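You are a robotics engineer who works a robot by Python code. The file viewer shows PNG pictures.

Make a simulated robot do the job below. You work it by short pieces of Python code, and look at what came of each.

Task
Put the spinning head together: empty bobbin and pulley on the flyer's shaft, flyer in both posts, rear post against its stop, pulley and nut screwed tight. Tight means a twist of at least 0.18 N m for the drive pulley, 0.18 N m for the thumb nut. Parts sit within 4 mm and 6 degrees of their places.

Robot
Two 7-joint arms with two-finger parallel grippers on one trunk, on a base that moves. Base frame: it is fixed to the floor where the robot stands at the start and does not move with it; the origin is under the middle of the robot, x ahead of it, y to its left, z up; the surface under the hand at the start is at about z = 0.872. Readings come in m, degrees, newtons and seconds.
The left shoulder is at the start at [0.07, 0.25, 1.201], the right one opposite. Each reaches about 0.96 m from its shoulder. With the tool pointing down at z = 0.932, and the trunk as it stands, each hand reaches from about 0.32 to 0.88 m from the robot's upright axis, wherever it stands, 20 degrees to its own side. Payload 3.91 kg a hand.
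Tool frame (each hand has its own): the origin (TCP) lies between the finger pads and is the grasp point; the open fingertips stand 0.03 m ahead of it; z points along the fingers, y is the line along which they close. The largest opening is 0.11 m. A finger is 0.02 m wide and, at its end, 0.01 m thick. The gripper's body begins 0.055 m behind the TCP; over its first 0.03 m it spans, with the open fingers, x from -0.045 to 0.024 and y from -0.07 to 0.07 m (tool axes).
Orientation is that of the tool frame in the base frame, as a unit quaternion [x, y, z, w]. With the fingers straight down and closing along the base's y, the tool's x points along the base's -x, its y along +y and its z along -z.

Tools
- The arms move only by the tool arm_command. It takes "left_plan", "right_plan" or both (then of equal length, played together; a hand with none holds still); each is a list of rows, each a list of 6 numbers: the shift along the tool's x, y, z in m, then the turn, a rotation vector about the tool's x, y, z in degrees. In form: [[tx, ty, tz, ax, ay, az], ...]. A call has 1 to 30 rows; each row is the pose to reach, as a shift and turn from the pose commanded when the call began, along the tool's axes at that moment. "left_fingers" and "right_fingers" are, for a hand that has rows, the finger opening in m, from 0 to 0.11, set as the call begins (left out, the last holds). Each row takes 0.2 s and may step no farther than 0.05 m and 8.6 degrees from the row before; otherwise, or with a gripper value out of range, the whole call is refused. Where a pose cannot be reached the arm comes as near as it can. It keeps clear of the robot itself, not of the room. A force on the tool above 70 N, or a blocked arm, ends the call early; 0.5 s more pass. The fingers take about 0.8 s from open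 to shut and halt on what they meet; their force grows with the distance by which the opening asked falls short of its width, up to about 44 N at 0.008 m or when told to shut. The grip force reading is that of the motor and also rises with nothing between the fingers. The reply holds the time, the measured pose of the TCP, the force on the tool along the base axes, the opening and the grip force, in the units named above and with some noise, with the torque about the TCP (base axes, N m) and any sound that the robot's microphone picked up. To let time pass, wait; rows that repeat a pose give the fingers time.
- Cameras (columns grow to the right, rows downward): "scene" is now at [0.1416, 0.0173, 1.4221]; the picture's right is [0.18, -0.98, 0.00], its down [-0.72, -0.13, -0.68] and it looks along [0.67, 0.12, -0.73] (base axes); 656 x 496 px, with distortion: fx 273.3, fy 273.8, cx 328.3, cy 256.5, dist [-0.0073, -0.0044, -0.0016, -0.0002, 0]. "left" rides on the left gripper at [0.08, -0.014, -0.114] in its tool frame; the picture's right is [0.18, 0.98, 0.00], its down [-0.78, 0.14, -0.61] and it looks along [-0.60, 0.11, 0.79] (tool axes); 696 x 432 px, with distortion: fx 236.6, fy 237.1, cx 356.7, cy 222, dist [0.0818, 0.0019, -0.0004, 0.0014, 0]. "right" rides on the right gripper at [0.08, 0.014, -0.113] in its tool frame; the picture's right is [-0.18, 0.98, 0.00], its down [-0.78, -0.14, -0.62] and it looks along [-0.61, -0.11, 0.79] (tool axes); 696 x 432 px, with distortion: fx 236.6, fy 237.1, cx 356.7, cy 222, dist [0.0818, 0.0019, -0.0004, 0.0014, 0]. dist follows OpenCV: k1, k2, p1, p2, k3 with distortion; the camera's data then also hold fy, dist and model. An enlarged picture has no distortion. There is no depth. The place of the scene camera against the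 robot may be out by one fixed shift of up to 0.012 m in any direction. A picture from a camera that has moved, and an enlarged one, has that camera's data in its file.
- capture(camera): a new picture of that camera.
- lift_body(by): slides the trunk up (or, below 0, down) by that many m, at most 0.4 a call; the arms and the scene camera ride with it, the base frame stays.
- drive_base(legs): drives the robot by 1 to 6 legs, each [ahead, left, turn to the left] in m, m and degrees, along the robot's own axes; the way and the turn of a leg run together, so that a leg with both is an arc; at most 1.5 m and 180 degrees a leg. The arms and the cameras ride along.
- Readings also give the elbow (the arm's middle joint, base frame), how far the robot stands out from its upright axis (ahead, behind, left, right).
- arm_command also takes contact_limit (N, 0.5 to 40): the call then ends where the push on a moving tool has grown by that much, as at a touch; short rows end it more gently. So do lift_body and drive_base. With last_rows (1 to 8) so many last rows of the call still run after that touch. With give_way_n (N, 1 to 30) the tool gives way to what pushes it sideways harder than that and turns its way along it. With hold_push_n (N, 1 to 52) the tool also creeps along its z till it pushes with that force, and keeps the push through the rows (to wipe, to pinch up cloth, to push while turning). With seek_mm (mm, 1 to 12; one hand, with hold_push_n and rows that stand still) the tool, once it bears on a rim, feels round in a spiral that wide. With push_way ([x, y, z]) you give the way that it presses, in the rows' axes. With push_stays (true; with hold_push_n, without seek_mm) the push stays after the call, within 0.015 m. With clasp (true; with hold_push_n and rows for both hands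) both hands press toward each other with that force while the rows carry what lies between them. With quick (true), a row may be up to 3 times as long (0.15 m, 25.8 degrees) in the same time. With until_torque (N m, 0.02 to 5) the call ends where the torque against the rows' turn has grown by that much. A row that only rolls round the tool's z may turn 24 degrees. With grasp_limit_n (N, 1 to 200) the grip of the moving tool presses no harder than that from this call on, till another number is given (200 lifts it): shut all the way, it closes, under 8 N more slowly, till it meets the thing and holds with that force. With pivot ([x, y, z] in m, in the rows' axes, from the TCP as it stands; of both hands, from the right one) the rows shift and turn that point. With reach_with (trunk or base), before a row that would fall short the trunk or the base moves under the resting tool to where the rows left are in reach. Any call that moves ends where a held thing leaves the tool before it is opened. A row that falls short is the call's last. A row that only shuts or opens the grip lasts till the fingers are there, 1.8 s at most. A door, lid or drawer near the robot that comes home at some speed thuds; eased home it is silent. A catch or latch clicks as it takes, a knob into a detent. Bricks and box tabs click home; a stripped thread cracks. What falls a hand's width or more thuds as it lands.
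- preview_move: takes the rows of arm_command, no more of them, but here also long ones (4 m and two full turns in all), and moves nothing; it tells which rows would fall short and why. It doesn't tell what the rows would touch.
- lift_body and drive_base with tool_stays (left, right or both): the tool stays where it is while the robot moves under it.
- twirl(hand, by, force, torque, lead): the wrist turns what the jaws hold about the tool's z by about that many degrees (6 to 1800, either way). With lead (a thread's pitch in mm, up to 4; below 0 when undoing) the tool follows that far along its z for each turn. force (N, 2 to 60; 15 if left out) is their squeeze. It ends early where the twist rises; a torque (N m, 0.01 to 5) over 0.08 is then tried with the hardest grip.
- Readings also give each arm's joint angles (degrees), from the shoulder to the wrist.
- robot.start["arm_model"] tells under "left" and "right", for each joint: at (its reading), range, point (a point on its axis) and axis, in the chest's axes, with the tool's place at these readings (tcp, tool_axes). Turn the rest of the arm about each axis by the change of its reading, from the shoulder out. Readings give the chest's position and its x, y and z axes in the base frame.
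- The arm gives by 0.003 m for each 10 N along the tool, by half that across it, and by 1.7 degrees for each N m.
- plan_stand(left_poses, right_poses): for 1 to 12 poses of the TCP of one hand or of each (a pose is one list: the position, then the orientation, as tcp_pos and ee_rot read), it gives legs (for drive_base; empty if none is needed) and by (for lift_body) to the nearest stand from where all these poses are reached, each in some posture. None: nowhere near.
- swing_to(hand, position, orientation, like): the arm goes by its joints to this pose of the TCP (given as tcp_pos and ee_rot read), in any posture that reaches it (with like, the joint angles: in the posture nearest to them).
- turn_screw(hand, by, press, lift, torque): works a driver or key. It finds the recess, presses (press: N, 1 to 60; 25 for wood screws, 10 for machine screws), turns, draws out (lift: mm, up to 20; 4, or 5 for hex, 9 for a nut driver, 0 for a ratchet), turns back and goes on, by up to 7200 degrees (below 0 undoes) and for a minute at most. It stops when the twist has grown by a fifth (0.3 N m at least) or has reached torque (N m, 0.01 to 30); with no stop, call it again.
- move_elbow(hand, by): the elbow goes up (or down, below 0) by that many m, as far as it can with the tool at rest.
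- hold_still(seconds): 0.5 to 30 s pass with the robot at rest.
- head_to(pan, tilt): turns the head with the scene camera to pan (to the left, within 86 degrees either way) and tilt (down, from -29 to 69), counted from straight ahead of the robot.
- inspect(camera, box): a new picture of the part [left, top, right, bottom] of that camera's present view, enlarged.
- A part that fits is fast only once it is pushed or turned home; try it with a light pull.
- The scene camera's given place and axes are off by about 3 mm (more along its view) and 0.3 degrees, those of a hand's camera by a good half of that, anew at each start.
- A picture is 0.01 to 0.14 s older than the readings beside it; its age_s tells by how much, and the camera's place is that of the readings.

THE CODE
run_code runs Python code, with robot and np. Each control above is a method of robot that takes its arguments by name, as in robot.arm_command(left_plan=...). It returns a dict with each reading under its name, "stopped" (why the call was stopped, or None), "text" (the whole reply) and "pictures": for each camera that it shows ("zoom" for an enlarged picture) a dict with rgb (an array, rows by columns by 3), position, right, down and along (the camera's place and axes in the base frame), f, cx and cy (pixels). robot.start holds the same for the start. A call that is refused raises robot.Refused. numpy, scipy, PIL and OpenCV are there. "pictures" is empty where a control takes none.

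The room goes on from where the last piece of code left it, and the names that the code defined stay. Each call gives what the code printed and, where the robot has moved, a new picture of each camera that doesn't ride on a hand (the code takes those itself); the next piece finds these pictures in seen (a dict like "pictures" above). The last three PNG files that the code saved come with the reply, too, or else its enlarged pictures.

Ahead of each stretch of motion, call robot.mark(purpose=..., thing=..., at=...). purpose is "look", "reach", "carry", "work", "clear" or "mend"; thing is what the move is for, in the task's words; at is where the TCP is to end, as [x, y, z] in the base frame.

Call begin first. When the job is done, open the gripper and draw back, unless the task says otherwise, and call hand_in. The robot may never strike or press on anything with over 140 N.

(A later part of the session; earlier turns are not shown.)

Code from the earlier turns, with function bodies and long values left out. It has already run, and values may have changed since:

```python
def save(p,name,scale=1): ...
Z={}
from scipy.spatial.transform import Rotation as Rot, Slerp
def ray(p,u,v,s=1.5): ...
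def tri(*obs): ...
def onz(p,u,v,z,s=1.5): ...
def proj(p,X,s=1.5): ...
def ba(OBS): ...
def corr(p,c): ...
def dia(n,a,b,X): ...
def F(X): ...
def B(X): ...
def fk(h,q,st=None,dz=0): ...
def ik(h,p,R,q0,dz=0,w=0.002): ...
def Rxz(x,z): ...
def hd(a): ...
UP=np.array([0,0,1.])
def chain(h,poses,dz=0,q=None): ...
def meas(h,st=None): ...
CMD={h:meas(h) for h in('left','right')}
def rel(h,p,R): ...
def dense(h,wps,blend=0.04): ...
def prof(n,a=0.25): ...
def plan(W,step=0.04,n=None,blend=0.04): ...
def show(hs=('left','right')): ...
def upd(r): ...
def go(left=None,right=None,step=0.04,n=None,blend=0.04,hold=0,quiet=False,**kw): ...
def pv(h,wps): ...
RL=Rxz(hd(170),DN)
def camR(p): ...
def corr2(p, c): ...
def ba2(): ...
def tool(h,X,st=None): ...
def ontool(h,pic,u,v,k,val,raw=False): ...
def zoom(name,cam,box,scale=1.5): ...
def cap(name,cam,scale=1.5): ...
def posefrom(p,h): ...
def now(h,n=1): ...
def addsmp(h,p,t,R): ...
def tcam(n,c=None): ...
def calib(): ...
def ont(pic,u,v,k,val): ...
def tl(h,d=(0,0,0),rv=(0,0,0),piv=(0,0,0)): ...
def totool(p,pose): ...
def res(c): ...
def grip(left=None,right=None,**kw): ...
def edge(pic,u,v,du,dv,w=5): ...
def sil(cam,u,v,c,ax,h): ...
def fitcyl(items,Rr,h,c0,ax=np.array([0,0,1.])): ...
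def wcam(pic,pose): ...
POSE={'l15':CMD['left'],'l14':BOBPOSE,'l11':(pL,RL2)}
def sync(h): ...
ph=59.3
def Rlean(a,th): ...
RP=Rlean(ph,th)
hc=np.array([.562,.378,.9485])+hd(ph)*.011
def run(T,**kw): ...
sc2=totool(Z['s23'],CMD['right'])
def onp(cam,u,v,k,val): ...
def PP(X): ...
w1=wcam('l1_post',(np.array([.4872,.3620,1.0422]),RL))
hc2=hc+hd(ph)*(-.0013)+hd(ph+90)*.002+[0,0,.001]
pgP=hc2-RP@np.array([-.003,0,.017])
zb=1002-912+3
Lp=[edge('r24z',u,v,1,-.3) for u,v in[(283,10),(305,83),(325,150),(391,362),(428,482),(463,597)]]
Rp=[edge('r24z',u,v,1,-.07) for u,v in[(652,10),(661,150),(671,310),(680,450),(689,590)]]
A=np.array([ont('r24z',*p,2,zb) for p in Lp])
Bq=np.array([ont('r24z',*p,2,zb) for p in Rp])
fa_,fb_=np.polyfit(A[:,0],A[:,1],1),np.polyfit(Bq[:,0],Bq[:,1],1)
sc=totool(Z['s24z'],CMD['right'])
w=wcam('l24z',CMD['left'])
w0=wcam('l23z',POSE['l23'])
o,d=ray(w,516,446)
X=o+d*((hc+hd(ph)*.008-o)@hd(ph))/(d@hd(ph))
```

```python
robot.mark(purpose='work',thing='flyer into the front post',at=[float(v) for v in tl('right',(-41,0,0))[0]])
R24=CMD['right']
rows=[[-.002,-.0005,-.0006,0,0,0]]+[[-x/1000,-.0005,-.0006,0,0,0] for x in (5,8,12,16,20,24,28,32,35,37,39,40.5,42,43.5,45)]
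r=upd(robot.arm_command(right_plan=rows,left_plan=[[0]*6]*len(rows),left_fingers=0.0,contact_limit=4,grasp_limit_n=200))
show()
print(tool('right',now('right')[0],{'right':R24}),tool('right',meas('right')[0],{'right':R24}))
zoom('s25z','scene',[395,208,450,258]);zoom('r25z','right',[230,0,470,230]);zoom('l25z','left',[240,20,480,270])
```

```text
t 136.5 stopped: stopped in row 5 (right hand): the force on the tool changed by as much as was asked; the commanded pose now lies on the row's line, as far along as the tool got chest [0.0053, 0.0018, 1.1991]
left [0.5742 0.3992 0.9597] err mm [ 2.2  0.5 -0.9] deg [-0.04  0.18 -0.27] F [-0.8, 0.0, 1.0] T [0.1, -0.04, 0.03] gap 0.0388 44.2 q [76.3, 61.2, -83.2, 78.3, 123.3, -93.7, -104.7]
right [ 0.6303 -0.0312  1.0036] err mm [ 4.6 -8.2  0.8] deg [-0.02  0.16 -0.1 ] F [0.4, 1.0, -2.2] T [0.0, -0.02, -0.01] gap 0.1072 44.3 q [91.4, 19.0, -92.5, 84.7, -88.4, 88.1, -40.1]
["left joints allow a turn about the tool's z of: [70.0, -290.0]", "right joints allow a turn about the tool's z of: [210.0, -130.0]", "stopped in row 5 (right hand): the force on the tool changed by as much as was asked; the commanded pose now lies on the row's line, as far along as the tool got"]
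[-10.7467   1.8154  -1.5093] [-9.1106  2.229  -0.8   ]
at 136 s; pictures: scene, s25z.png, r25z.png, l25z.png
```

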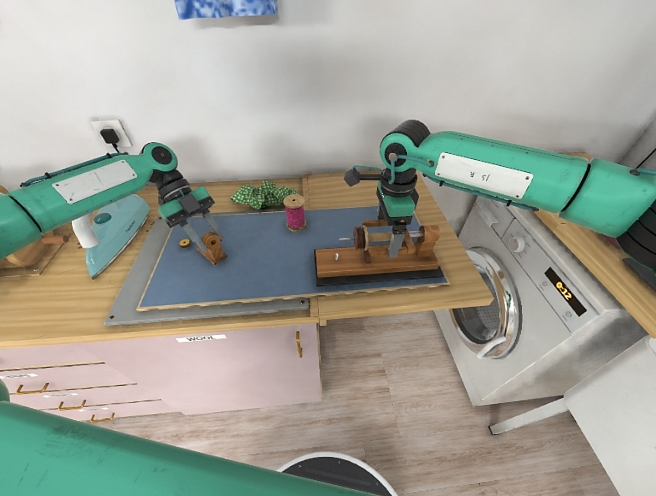

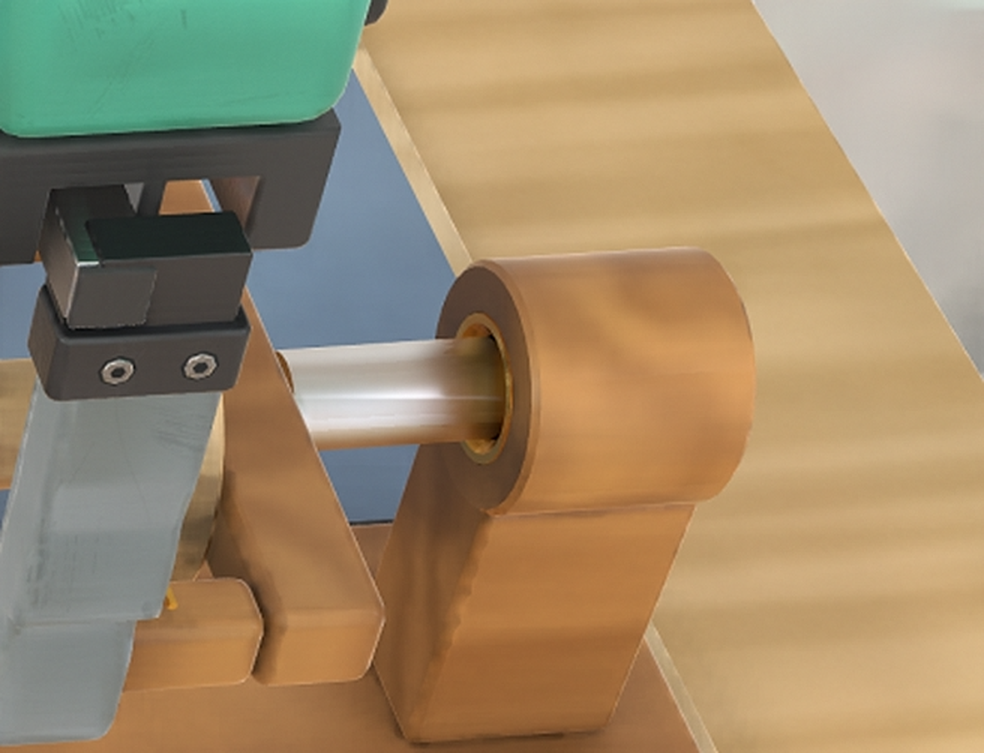

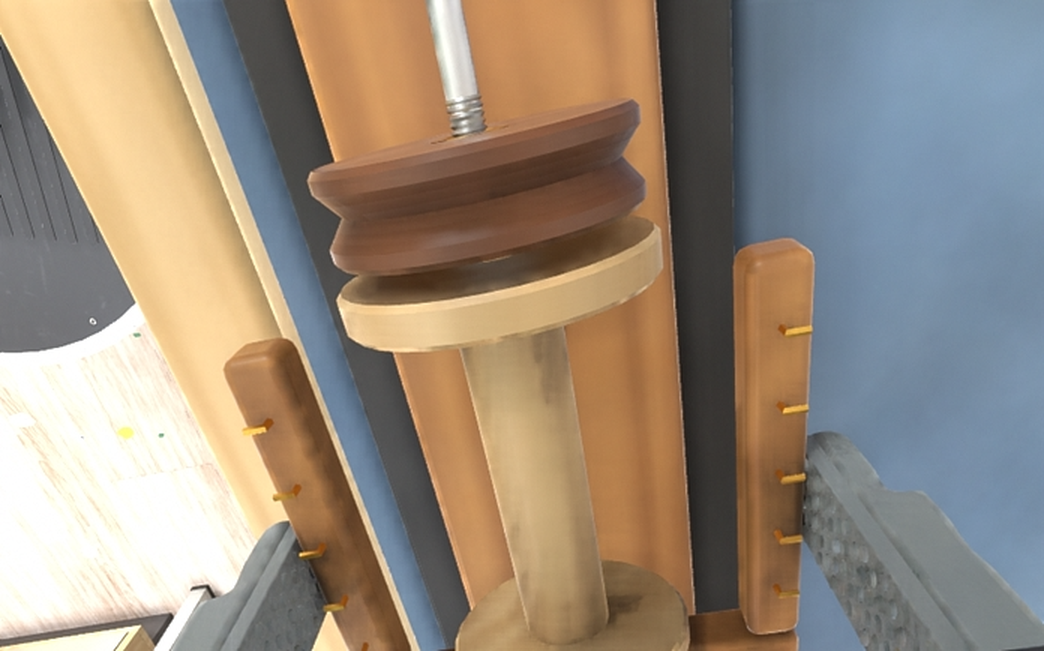

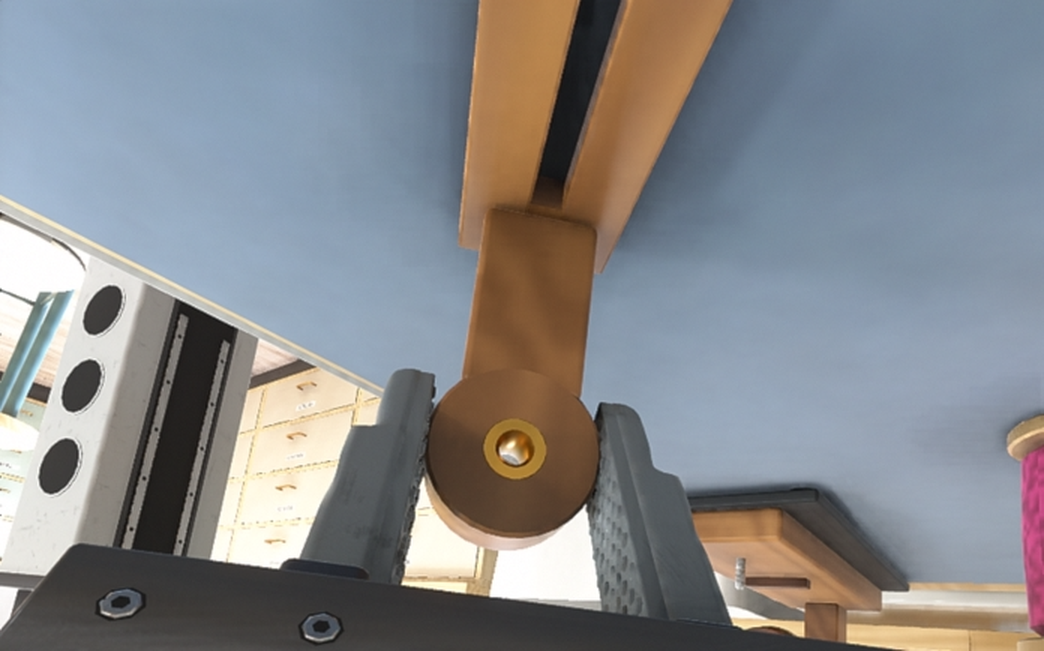

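```python
def board(pic,Ls,Rs,zb):
    A=np.array([ont(pic,*edge(pic,u,v,1,-.3),2,zb) for u,v in Ls]);Bq=np.array([ont(pic,*edge(pic,u,v,1,-.07),2,zb) for u,v in Rs])
    fa_,fb_=np.polyfit(A[:,0],A[:,1],1),np.polyfit(Bq[:,0],Bq[:,1],1);print(fa_,fb_,(fa_+fb_)/2)
board('r25z',[(287,10),(309,83),(329,150),(396,362),(432,482),(467,597)],[(656,10),(665,150),(674,310),(683,450),(692,590)],94)
zoom('s25y','scene',[412,224,436,244])
sc=totool(Z['s25z'],CMD['right'])
for u,a,b in[(330,346,448),(440,340,442)]:
    e1=edge('s25z',u,a,0,1,4);e2=edge('s25z',u,b,0,1,4);print('tube',onp(sc,u,(e1[1]+e2[1])/2,1,-.3))
print('hole',onp(sc,482,388,1,-.3))
print(ont('r7_fl',163,300,2,21),ont('r7_fl',304,620,2,21),ont('r7_fl',788,178,2,21),ont('r7_fl',773,565,2,21))
```

```text
[ -0.0019 -40.1811] [-0.0034 39.5315] [-0.0027 -0.3248]
tube [-68.6447  -0.3     21.7427]
tube [-86.0406  -0.3     21.7244]
hole [-92.7426  -0.3     21.9027]
[ 45.9765 -53.4568  21.    ] [-30.3162 -54.3165  21.    ] [46.213  53.6226 21.    ] [-33.3839  54.4892  21.    ]
at 136 s; pictures: s25y.png
```

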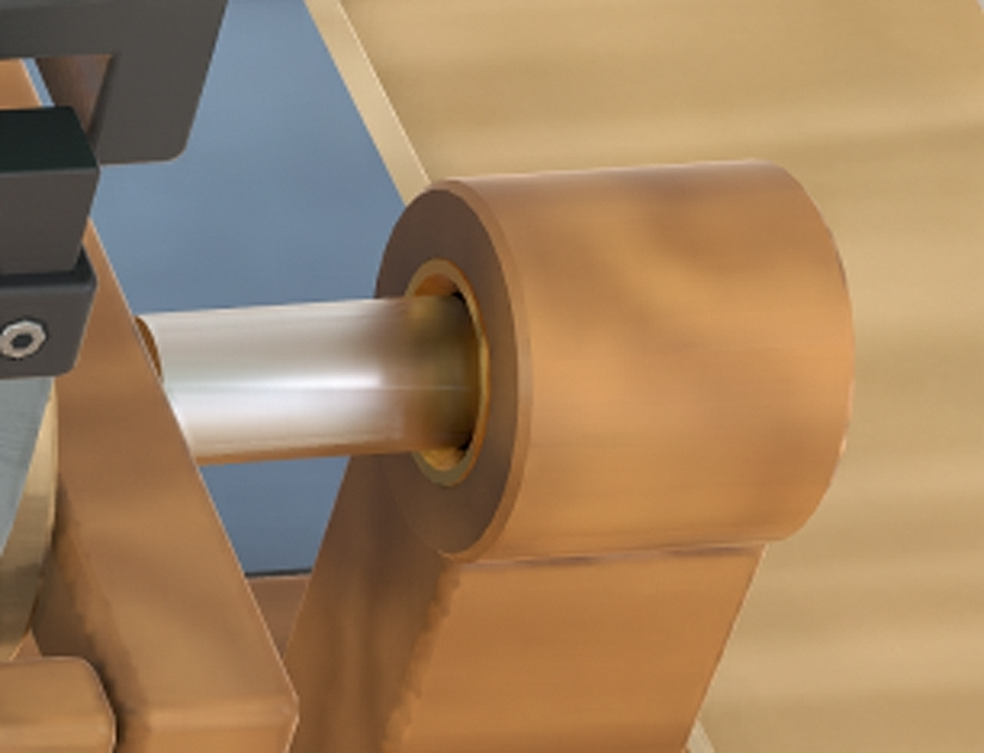

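```python
CMD['right']=R24;CMD['right']=tl('right',(-9.8,-.5,-.6))
go(right=[tl('right',(-2.5,0,0))],n=3,hold=3)
zoom('s26y','scene',[412,224,436,244]);zoom('r26z','right',[230,0,470,230])
board('r26z',[(287,10),(309,83),(329,150),(396,362),(432,482),(467,597)],[(656,10),(665,150),(674,310),(683,450),(692,590)],94)
```

```text
t 137.9 stopped: None chest [0.0046, 0.002, 1.1996]
right [ 0.629  -0.0322  1.0034] err mm [0.5 2.8 0. ] deg [0.03 0.41 0.06] F [-2.8, 4.3, -0.4] T [0.01, -0.01, -0.05] gap 0.1072 44.0 q [91.4, 19.2, -92.5, 84.8, -88.3, 88.1, -40.2]
["right joints allow a turn about the tool's z of: [210.0, -130.0]"]
[ -0.0041 -39.7525] [-0.0052 39.8673] [-0.0047  0.0574]
at 138 s; pictures: scene, s26y.png, r26z.png
```

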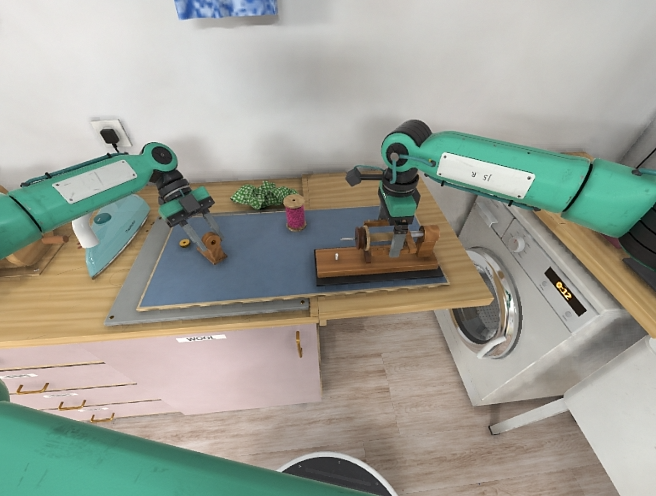

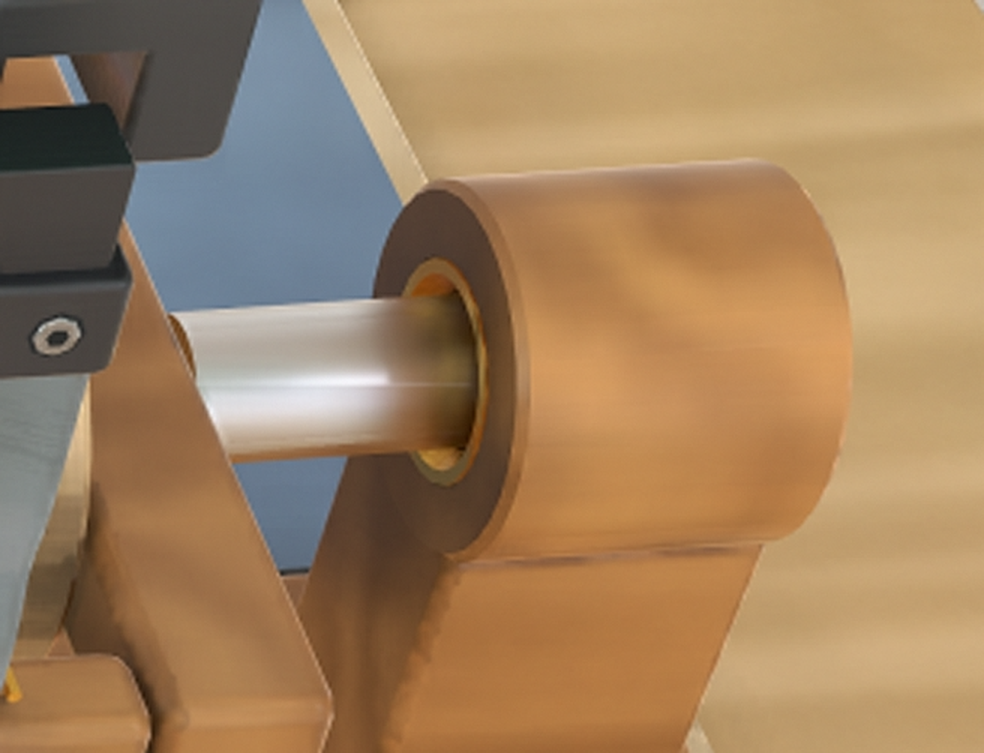

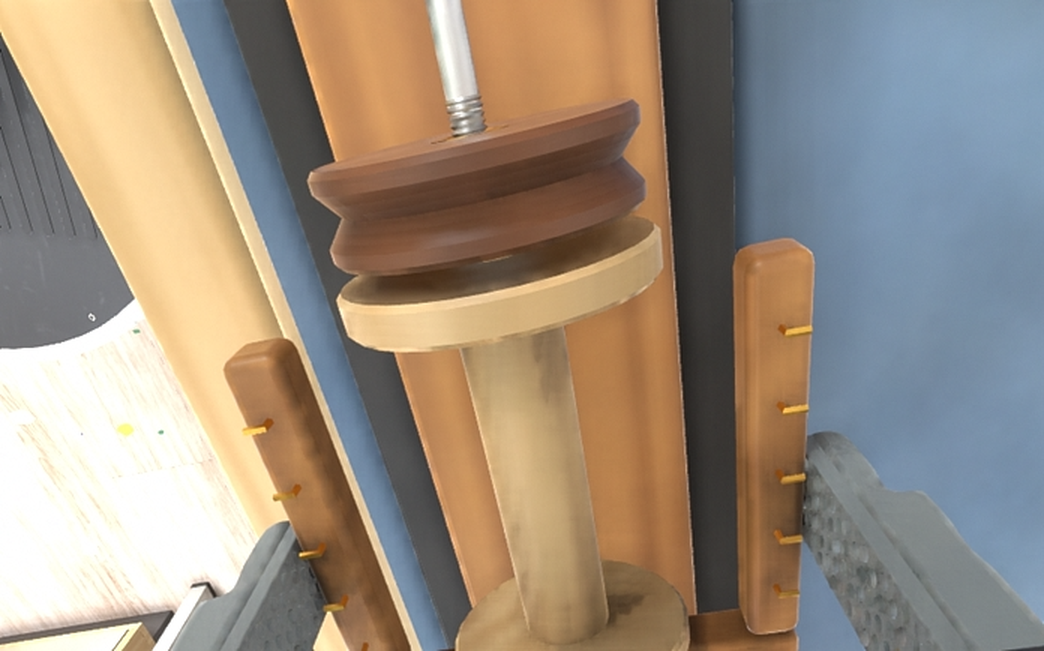

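```python
R26=CMD['right']
rows=[[-x/1000,-.00025,-.0003,0,0,0] for x in (.8,2,4,7,10,14,18,21,24,26,27.5,29,30,31,32)]
r=upd(robot.arm_command(right_plan=rows,contact_limit=8))
show(('right',))
print(tool('right',now('right')[0],{'right':R24}),tool('right',meas('right')[0],{'right':R24}))
zoom('s27y','scene',[412,224,436,244]);zoom('r27z','right',[230,0,470,230]);zoom('s27','scene',[320,185,450,285])
```

```text
t 141.4 stopped: None chest [0.0047, 0.0016, 1.1996]
right [ 0.6378 -0.0629  1.0041] err mm [  9.3 -27.9   0.7] deg [0.19 0.43 0.06] F [-1.4, 2.0, -0.5] T [0.0, 0.03, -0.06] gap 0.1072 43.8 q [91.4, 22.5, -92.4, 85.3, -88.4, 88.2, -42.9]
["right joints allow a turn about the tool's z of: [210.0, -120.0]"]
[-41.1767   2.1035  -2.1197] [-41.6592   0.9133  -1.3   ]
at 141 s; pictures: scene, s27y.png, r27z.png, s27.png
```

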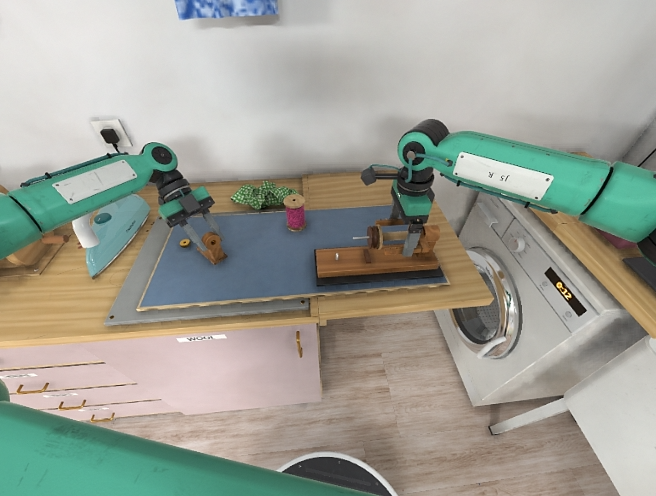

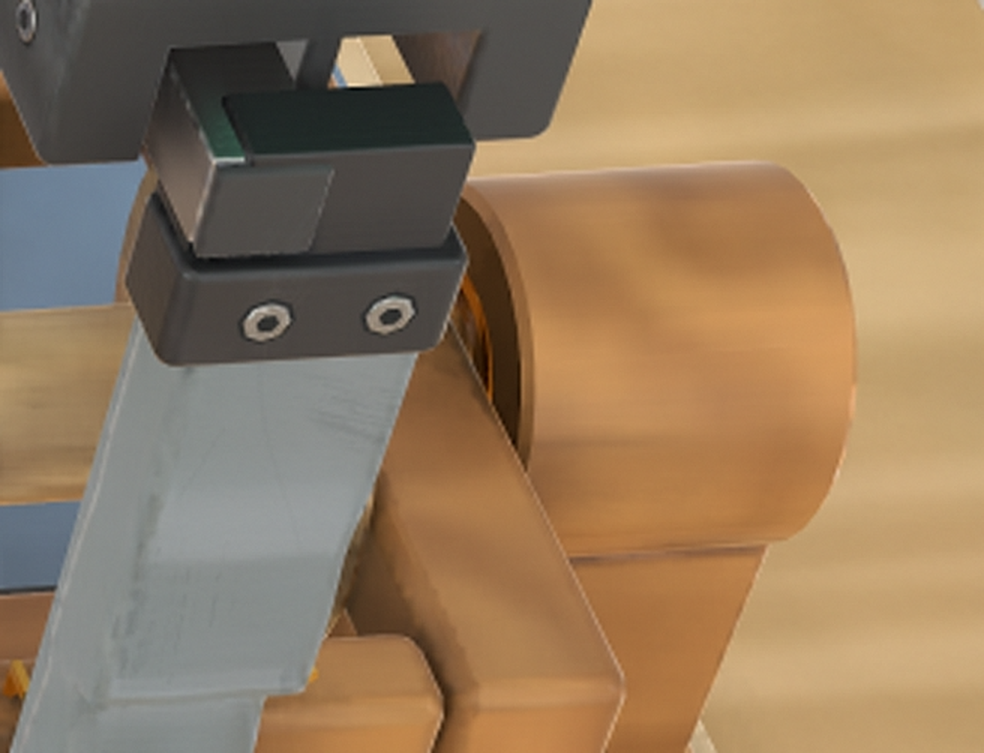

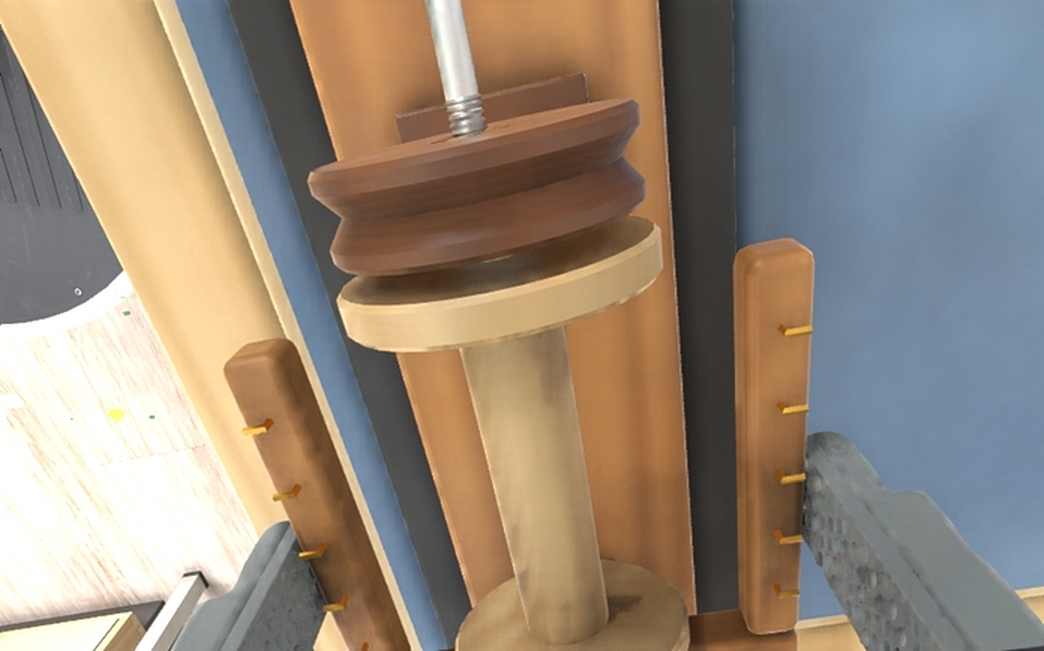

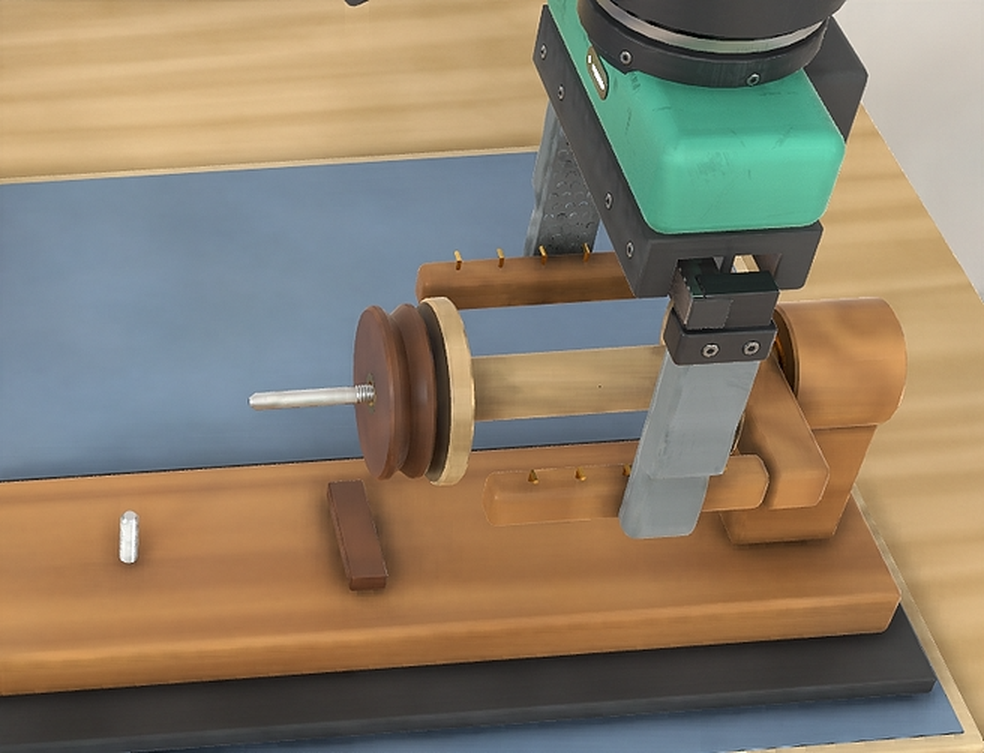

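```python
CMD['right']=R26;CMD['right']=tl('right',(-32,-.25,-.3))
poseR=(R24[0]+R24[1]@np.array([-.0425,-.001,-.001]),R24[1])
sc=totool(Z['s27y'],poseR);sc2=totool(Z['s27'],poseR)
h_=onp(sc,451,373,1,0);print('hole',h_,'cross corner',onp(sc,624,688,1,-53.2),'cross edge',onp(sc,500,420,2,h_[2]-6.7),onp(sc,570,562,2,h_[2]-6.7))
print('tip',onp(sc2,250,401,1,0),'pul face',onp(sc2,371,393,1,0),'stud top',onp(sc2,129,515,1,0),'stud base',onp(sc2,129,556,1,0),'stop',onp(sc2,327,482,1,21),onp(sc2,349,578,1,-21))
print('stop edge by hand cam',ont('r27z',397,117,2,88),ont('r27z',583,74,2,88),'pul face',ont('r27z',470,133,2,28))
w=wcam('l25z',CMD['left'])
for nm,uv in dict(slotFL=(531,203),slotFR=(562,206),slotL=(577,3),slotR=(620,3),footFL=(459,246),footFR=(601,273),footL=(478,3),footR=(727,3),colL=(486,210),colR=(596,226)).items(): print(nm,PP(onz(w,*uv,.8875)))
print(PP(onz(w,548,176,.8805)))
print('stud from left cam',onz(w,740,587,.931), tri((w,740,587),(Z['s27'],129,515)))
```

```text
hole [-50.2999   0.      22.3791] cross corner [-47.9373 -53.2     14.6491] cross edge [-48.9976 -14.219   15.6791] [-49.1775 -34.8055  15.6791]
tip [112.7603   0.      21.7422] pul face [75.3833 -0.     21.7907] stud top [149.1371   0.      68.7379] stud base [148.8232   0.      88.361 ] stop [80.0242 21.     81.8186] [ 80.2177 -21.      83.0255]
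stop edge by hand cam [ 76.2355 -21.5102  88.    ] [76.3481 21.5916 88.    ] pul face [72.9307 -0.2928 28.    ]
slotFL [  8.4492   5.3316 -61.    ]
slotFR [  9.5444  -2.1333 -61.    ]
slotL [ 57.8485   5.7058 -61.    ]
slotR [ 59.4954  -1.2684 -61.    ]
footFL [-13.5608  21.6662 -61.    ]
footFR [-13.5257 -18.2833 -61.    ]
footL [ 53.9592  22.1751 -61.    ]
footR [ 63.4872 -18.1719 -61.    ]
colL [  2.8406  15.8167 -61.    ]
colR [  4.9428 -11.8596 -61.    ]
[ 10.119    2.1873 -68.    ]
stud from left cam [0.5958 0.084  0.931 ] (array([0.5968, 0.08  , 0.9316]), array([1.789, 1.789]))
at 141 s; pictures: none, as the robot has not moved
```

```python
PG=CMD['left']
hcL=hc+hd(ph)*(-.0013)+hd(ph+90)*.0018+[0,0,.0005]   # head centre in left command frame
hT=PG[1].T@(hcL-PG[0]);print(hT*1000)
bh=105.6+0.15
RB=Rot.from_euler('z',bh-ph,degrees=True).as_matrix()@PG[1]
STUD=np.array([.5978,.0799,0]);
def postpose(back,h):  # back: stud position behind head centre (m), h: foot height above the base
    c=STUD-hd(bh)*back+[0,0,hcL[2]+(.912-.8805)+h];return (c-RB@hT,RB)
Rm=Slerp([0,1],Rot.from_matrix([PG[1],RB]))
wl=[(PG[0]+[0,0,.075],PG[1]),postpose(-.06,.045),postpose(.012,.028)]
pv('left',wl+[postpose(.02,0),postpose(.06,0)])
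robot.mark(purpose='carry',thing='rear post',at=[float(v) for v in postpose(.02,0)[0]])
go(left=wl,step=.03,blend=.05)
POSE['l28']=CMD['left']
zoom('l28z','left',[240,20,480,270]);zoom('s28','scene',[280,160,410,295]);zoom('l28y','left',[330,30,430,110])
```

```text
[-2.6786  0.2    17.383 ]
every row is in reach
t 145.5 stopped: None chest [0.005, 0.0015, 1.1984]
left [0.5985 0.0812 1.0198] err mm [ 1.2  0.2 -0.3] deg [-0.2   0.32 -0.3 ] F [0.4, -0.4, -0.1] T [-0.04, 0.02, -0.03] gap 0.0388 43.9 q [85.9, 44.3, -89.4, 106.3, 97.2, -49.8, -16.5]
["left joints allow a turn about the tool's z of: [150.0, -190.0]"]
at 146 s; pictures: scene, l28z.png, s28.png, l28y.png
```

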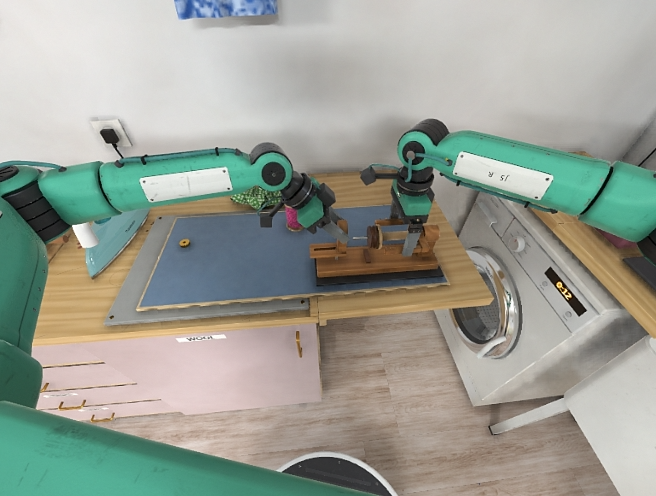

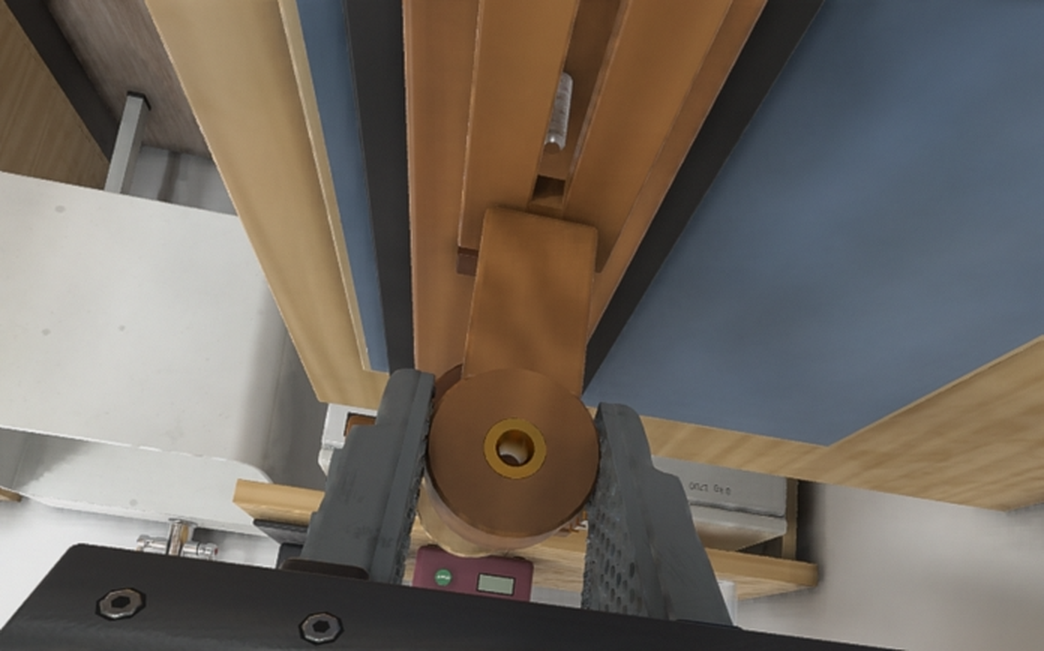

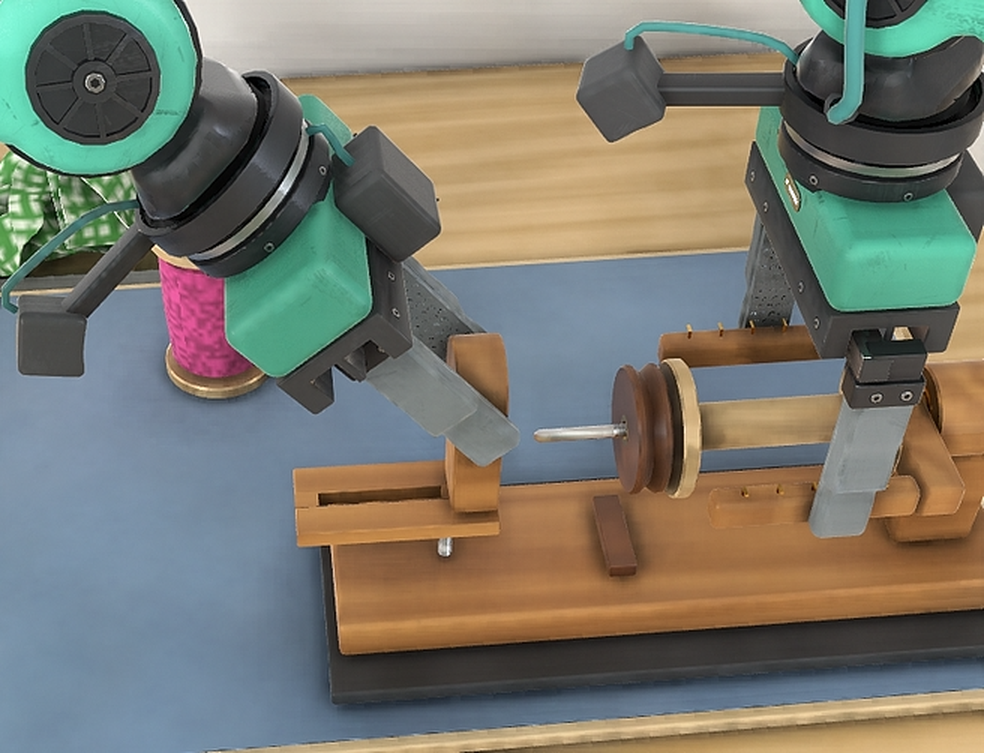

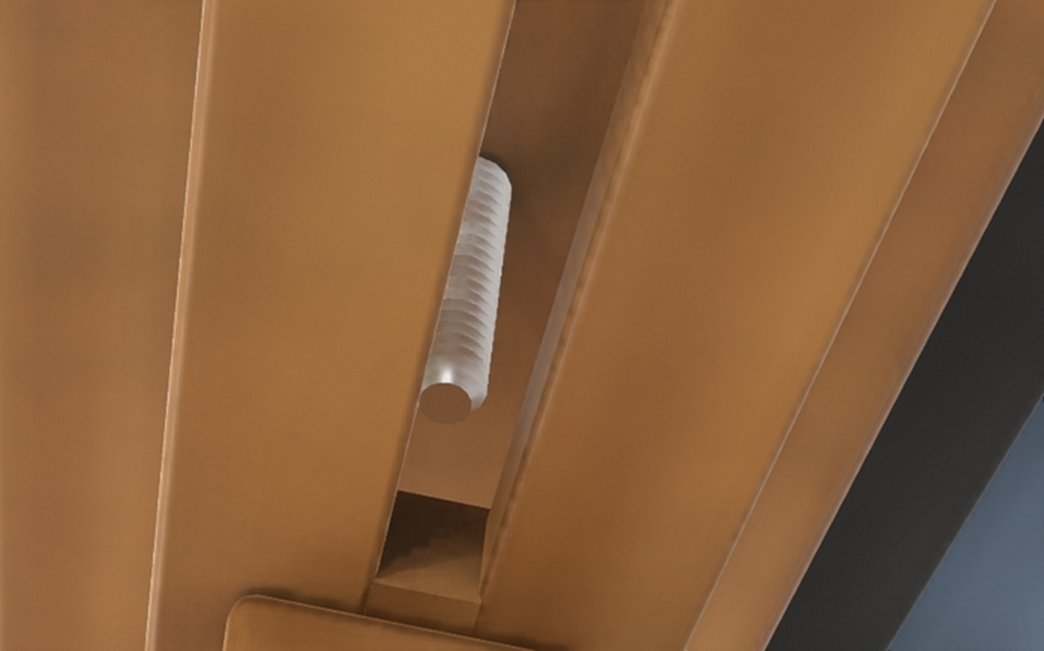

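```python
def QQ(X,pose=None):
    p,R=pose or CMD['left'];c=p+R@hT;return np.array([(X-c)@hd(bh),(X-c)@hd(bh+90),X[2]-c[2]])*1000
def qz(zrel,pose=None):
    p,R=pose or CMD['left'];return (p+R@hT)[2]+zrel/1000
w=wcam('l28y',CMD['left']);w2=wcam('l28z',CMD['left'])
for nm,uv,z in [('slot top FL',(377,581),-61.5),('slot top FR',(481,600),-61.5),('slot bot FL',(399,490),-68.5),('slot bot FR',(490,508),-68.5),('slot L',(514,3),-61.5),('slot R',(670,3),-61.5),('footL',(146,645),-61.5),('footL',(202,5),-61.5),('footR',(690,645),-61.5),('footR',(995,5),-61.5),('stud top',(446,403),-77),('stud base',(481,181),-96.5)]:
    print(nm,QQ(onz(w,*uv,qz(z))))
A=np.array([QQ(onz(w2,*edge('l28z',u,v,1,0),qz(-99))) for u,v in[(402,10),(405,100),(409,200),(412,300),(414,360)]])
Bq=np.array([QQ(onz(w2,*edge('l28z',u,v,1,.5),qz(-99))) for u,v in[(763,10),(715,100),(663,200),(612,300),(594,335)]])
fa_,fb_=np.polyfit(A[:,0],A[:,1],1),np.polyfit(Bq[:,0],Bq[:,1],1);print(A[:,:2].T,Bq[:,:2].T,fa_,fb_,(fa_+fb_)/2)
c=CMD['left'][0]+CMD['left'][1]@hT;Rq=np.stack([hd(bh),hd(bh+90),UP],1)
zoom('s28z','scene',[300,208,385,273])
sc=totool(Z['s28'],(c,Rq))
print('stud base',onp(sc,445,550,1,0),'tip',onp(sc,535,436,1,0),'foot near front bottom',onp(sc,499,534,1,20),'foot near rear bottom',onp(sc,298,547,1,20),'finger',onp(sc,520,440,1,25),'pul',onp(sc,624,430,1,0),'stop',onp(sc,594,496,1,-21))
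```

```text
slot top FL [  9.8396   3.5432 -61.5   ]
slot top FR [ 10.0364  -4.3543 -61.5   ]
slot bot FL [ 11.1423   2.8706 -68.5   ]
slot bot FR [ 11.2149  -4.079  -68.5   ]
slot L [ 55.2937   3.673  -61.5   ]
slot R [ 57.2261  -4.3649 -61.5   ]
footL [ -2.4477  20.1582 -61.5   ]
footL [ 51.2121  20.1725 -61.5   ]
footR [  9.7141 -20.6688 -61.5   ]
footR [ 61.0464 -20.714  -61.5   ]
stud top [ 10.9829   0.1426 -77.    ]
stud base [ 12.0295  -0.3667 -96.5   ]
[[  18.4698   -6.9412  -47.0085 -109.689  -167.6986]
 [  40.042    39.9667   39.9599   39.9491   39.8357]] [[  37.479    13.5846  -23.852   -82.0622 -110.9746]
 [ -39.6852  -39.7711  -39.8551  -40.0434  -40.0447]] [ 0.0009 40.0063] [  0.0025 -39.7957] [0.0017 0.1053]
stud base [ 11.52     0.     -94.5562] tip [-24.9121   0.     -28.4662] foot near front bottom [ -8.6758  20.     -64.7993] foot near rear bottom [ 75.9299  20.     -63.8079] finger [-13.8683  25.      -5.9812] pul [-62.1379   0.     -28.5541] stop [-58.5851 -21.     -88.7992]
at 146 s; pictures: s28z.png
```

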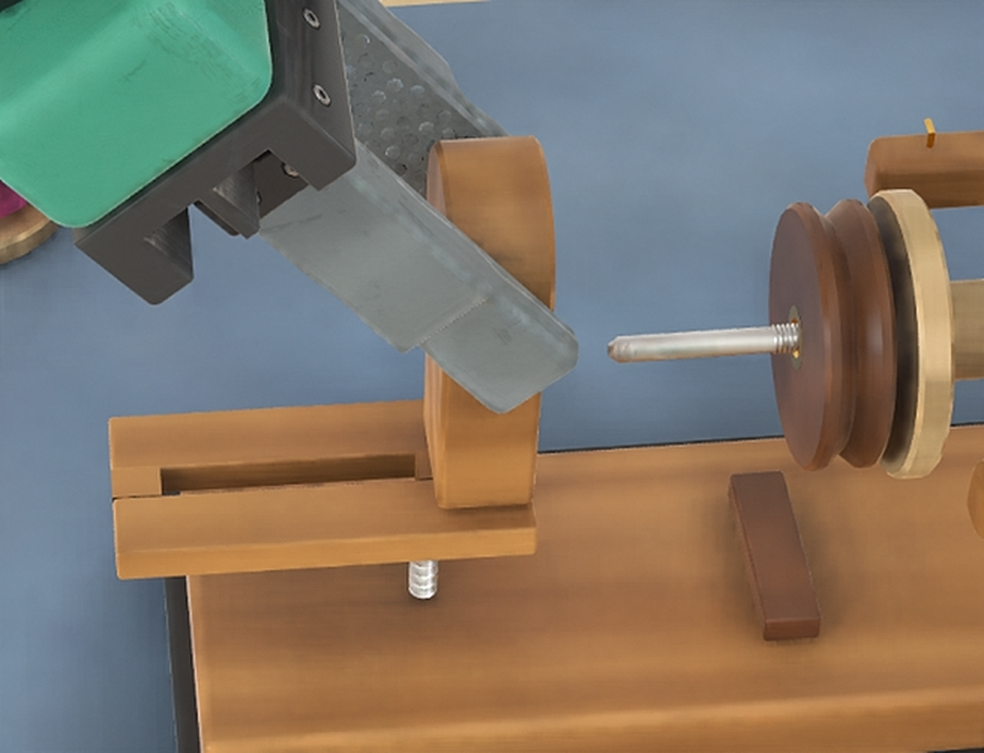

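```python
def wq(d,base=None):
    p,R=base or CMD['left'];return (p+Rq@np.array(d)/1000,R)
B28=CMD['left']
T=[wq(d) for d in [(-2,.1,-.5),(-5,.3,-2),(-7.7,.35,-4.5),(-8.5,.35,-8),(-8.5,.35,-12),(-8.5,.35,-16),(-8.5,.35,-20),(-8.5,.35,-23),(-8.5,.35,-25.5),(-8.5,.35,-27),(-8.5,.35,-28.2),(-8.5,.35,-29.4),(-8.5,.35,-30.6),(-8.5,.35,-31.8),(-8.5,.35,-33)]]
run({'left':T},contact_limit=3)
print(Rq.T@(now('left')[0]-B28[0])*1000,Rq.T@(meas('left')[0]-B28[0])*1000)
zoom('l29z','left',[240,20,480,270]);zoom('s29z','scene',[300,208,385,273]);zoom('l29y','left',[330,30,430,110])
```

```text
t 148.9 stopped: stopped in row 15 (left hand): the force on the tool changed by as much as was asked; the commanded pose now lies on the row's line, as far along as the tool got chest [0.0049, 0.0013, 1.1984]
left [0.6004 0.0729 0.9902] err mm [0. 0. 0.] deg [0. 0. 0.] F [-0.7, -0.2, 0.8] T [0.0, 0.04, 0.04] gap 0.0388 44.0 q [83.1, 42.8, -90.2, 104.9, 94.7, -47.8, -16.7]
["left joints allow a turn about the tool's z of: [150.0, -190.0]", "stopped in row 15 (left hand): the force on the tool changed by as much as was asked; the commanded pose now lies on the row's line, as far along as the tool got"]
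[ -8.737    0.1412 -31.2787] [ -8.6685  -0.8023 -29.8944]
at 149 s; pictures: scene, l29z.png, s29z.png, l29y.png
```

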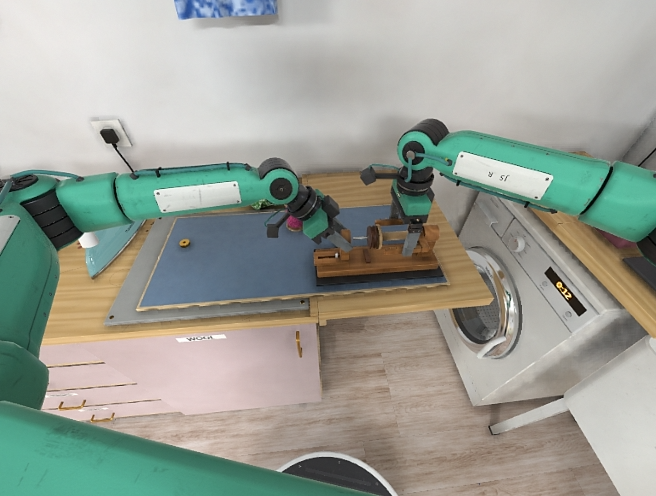

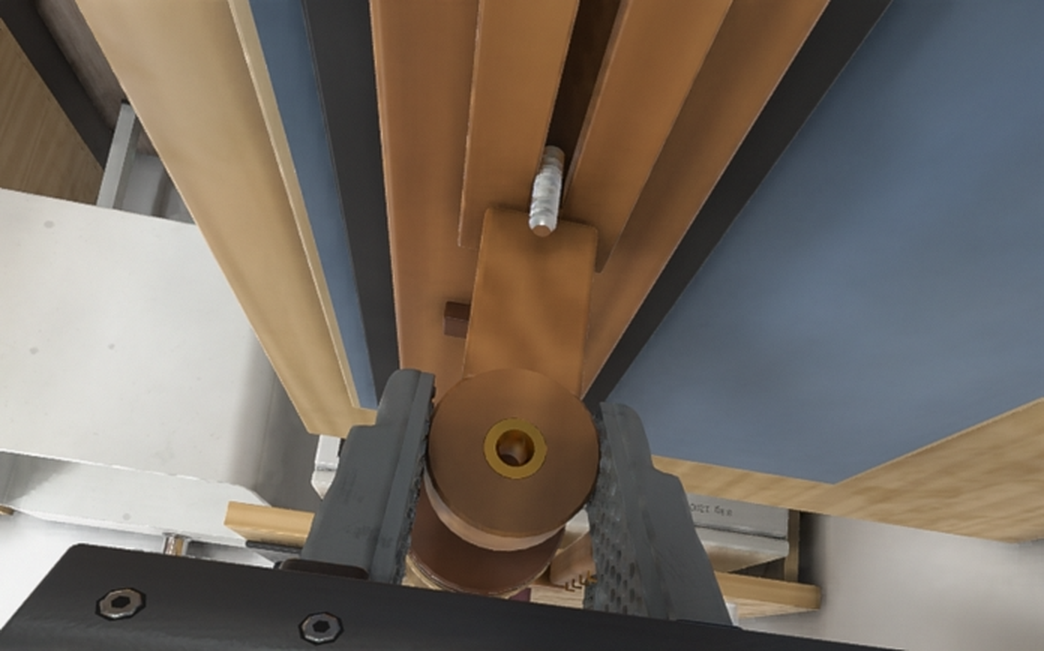

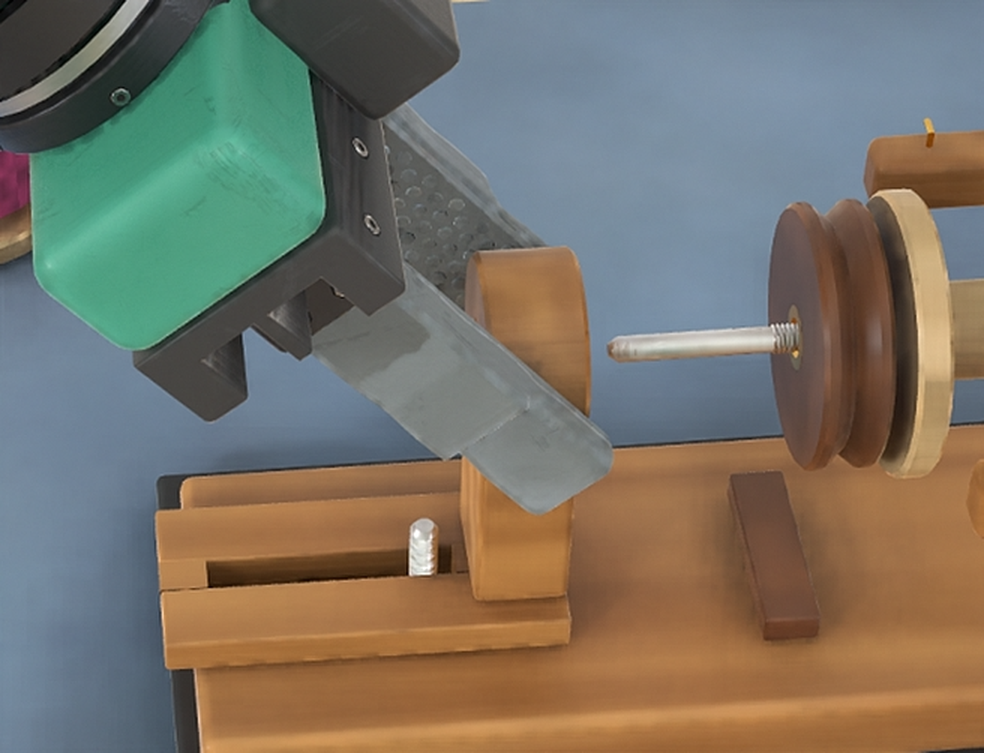

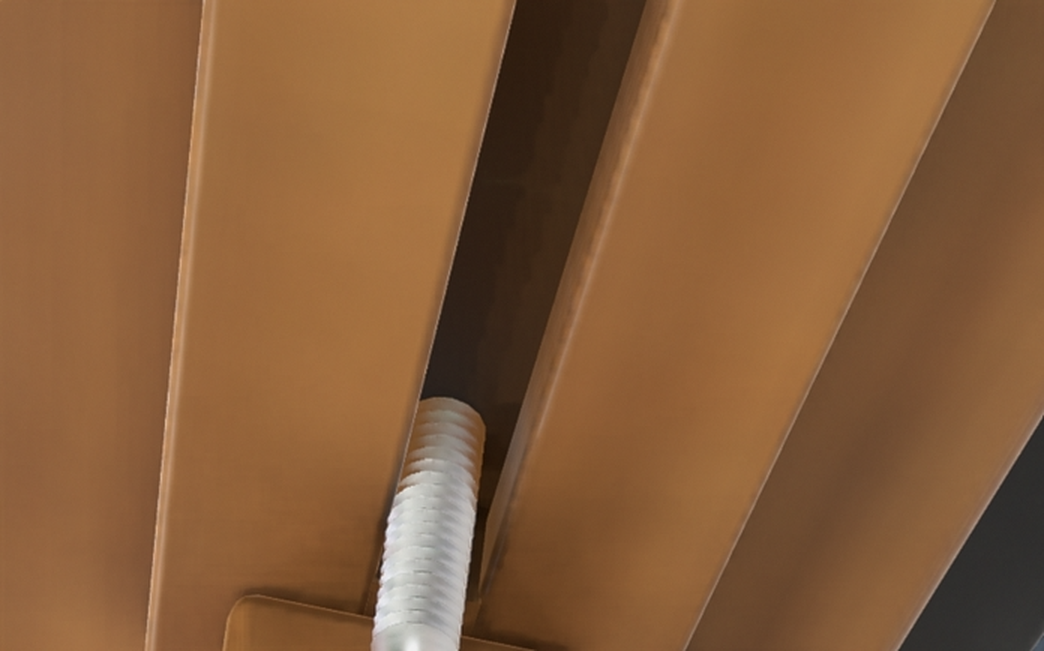

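```python
CMD['left']=wq((-8.5,.35,-30.2),B28);B29=CMD['left']
robot.mark(purpose='work',thing='rear post against its stop',at=[float(v) for v in wq((-41.4,0,0))[0]])
T=[wq((-x,0,.15)) for x in (1.5,4,7,9.5,12,14,16,19,23,27,31,34,36,37)]
run({'left':T},contact_limit=6);show(('right',))
print(Rq.T@(now('left')[0]-B29[0])*1000,Rq.T@(meas('left')[0]-B29[0])*1000)
zoom('l30z','left',[240,0,480,270]);zoom('s30z','scene',[330,218,390,268]);zoom('r30z','right',[265,0,425,100])
```

```text
t 152.0 stopped: None chest [0.0051, 0.0012, 1.1984]
left [0.6103 0.0366 0.99  ] err mm [ 1.  -0.5 -0. ] deg [-0.2   0.32 -0.3 ] F [0.3, 0.0, -1.4] T [0.0, 0.0, 0.04] gap 0.0388 43.8 q [83.1, 37.7, -90.0, 102.0, 92.6, -47.8, -13.6]
["left joints allow a turn about the tool's z of: [150.0, -230.0]"]
t 152.0 stopped: None chest [0.0051, 0.0012, 1.1984]
right [ 0.6379 -0.063   1.0042] err mm [1.  2.9 0.5] deg [0.26 0.53 0.06] F [-1.5, 2.8, -1.5] T [0.0, 0.0, -0.01] gap 0.1072 43.5 q [91.4, 22.4, -92.3, 85.3, -88.3, 88.2, -42.9]
["left joints allow a turn about the tool's z of: [150.0, -230.0]"]
[-37.4219   0.6254  -0.1531] [-37.7928  -0.8273   0.1056]
at 152 s; pictures: scene, l30z.png, s30z.png, r30z.png
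```

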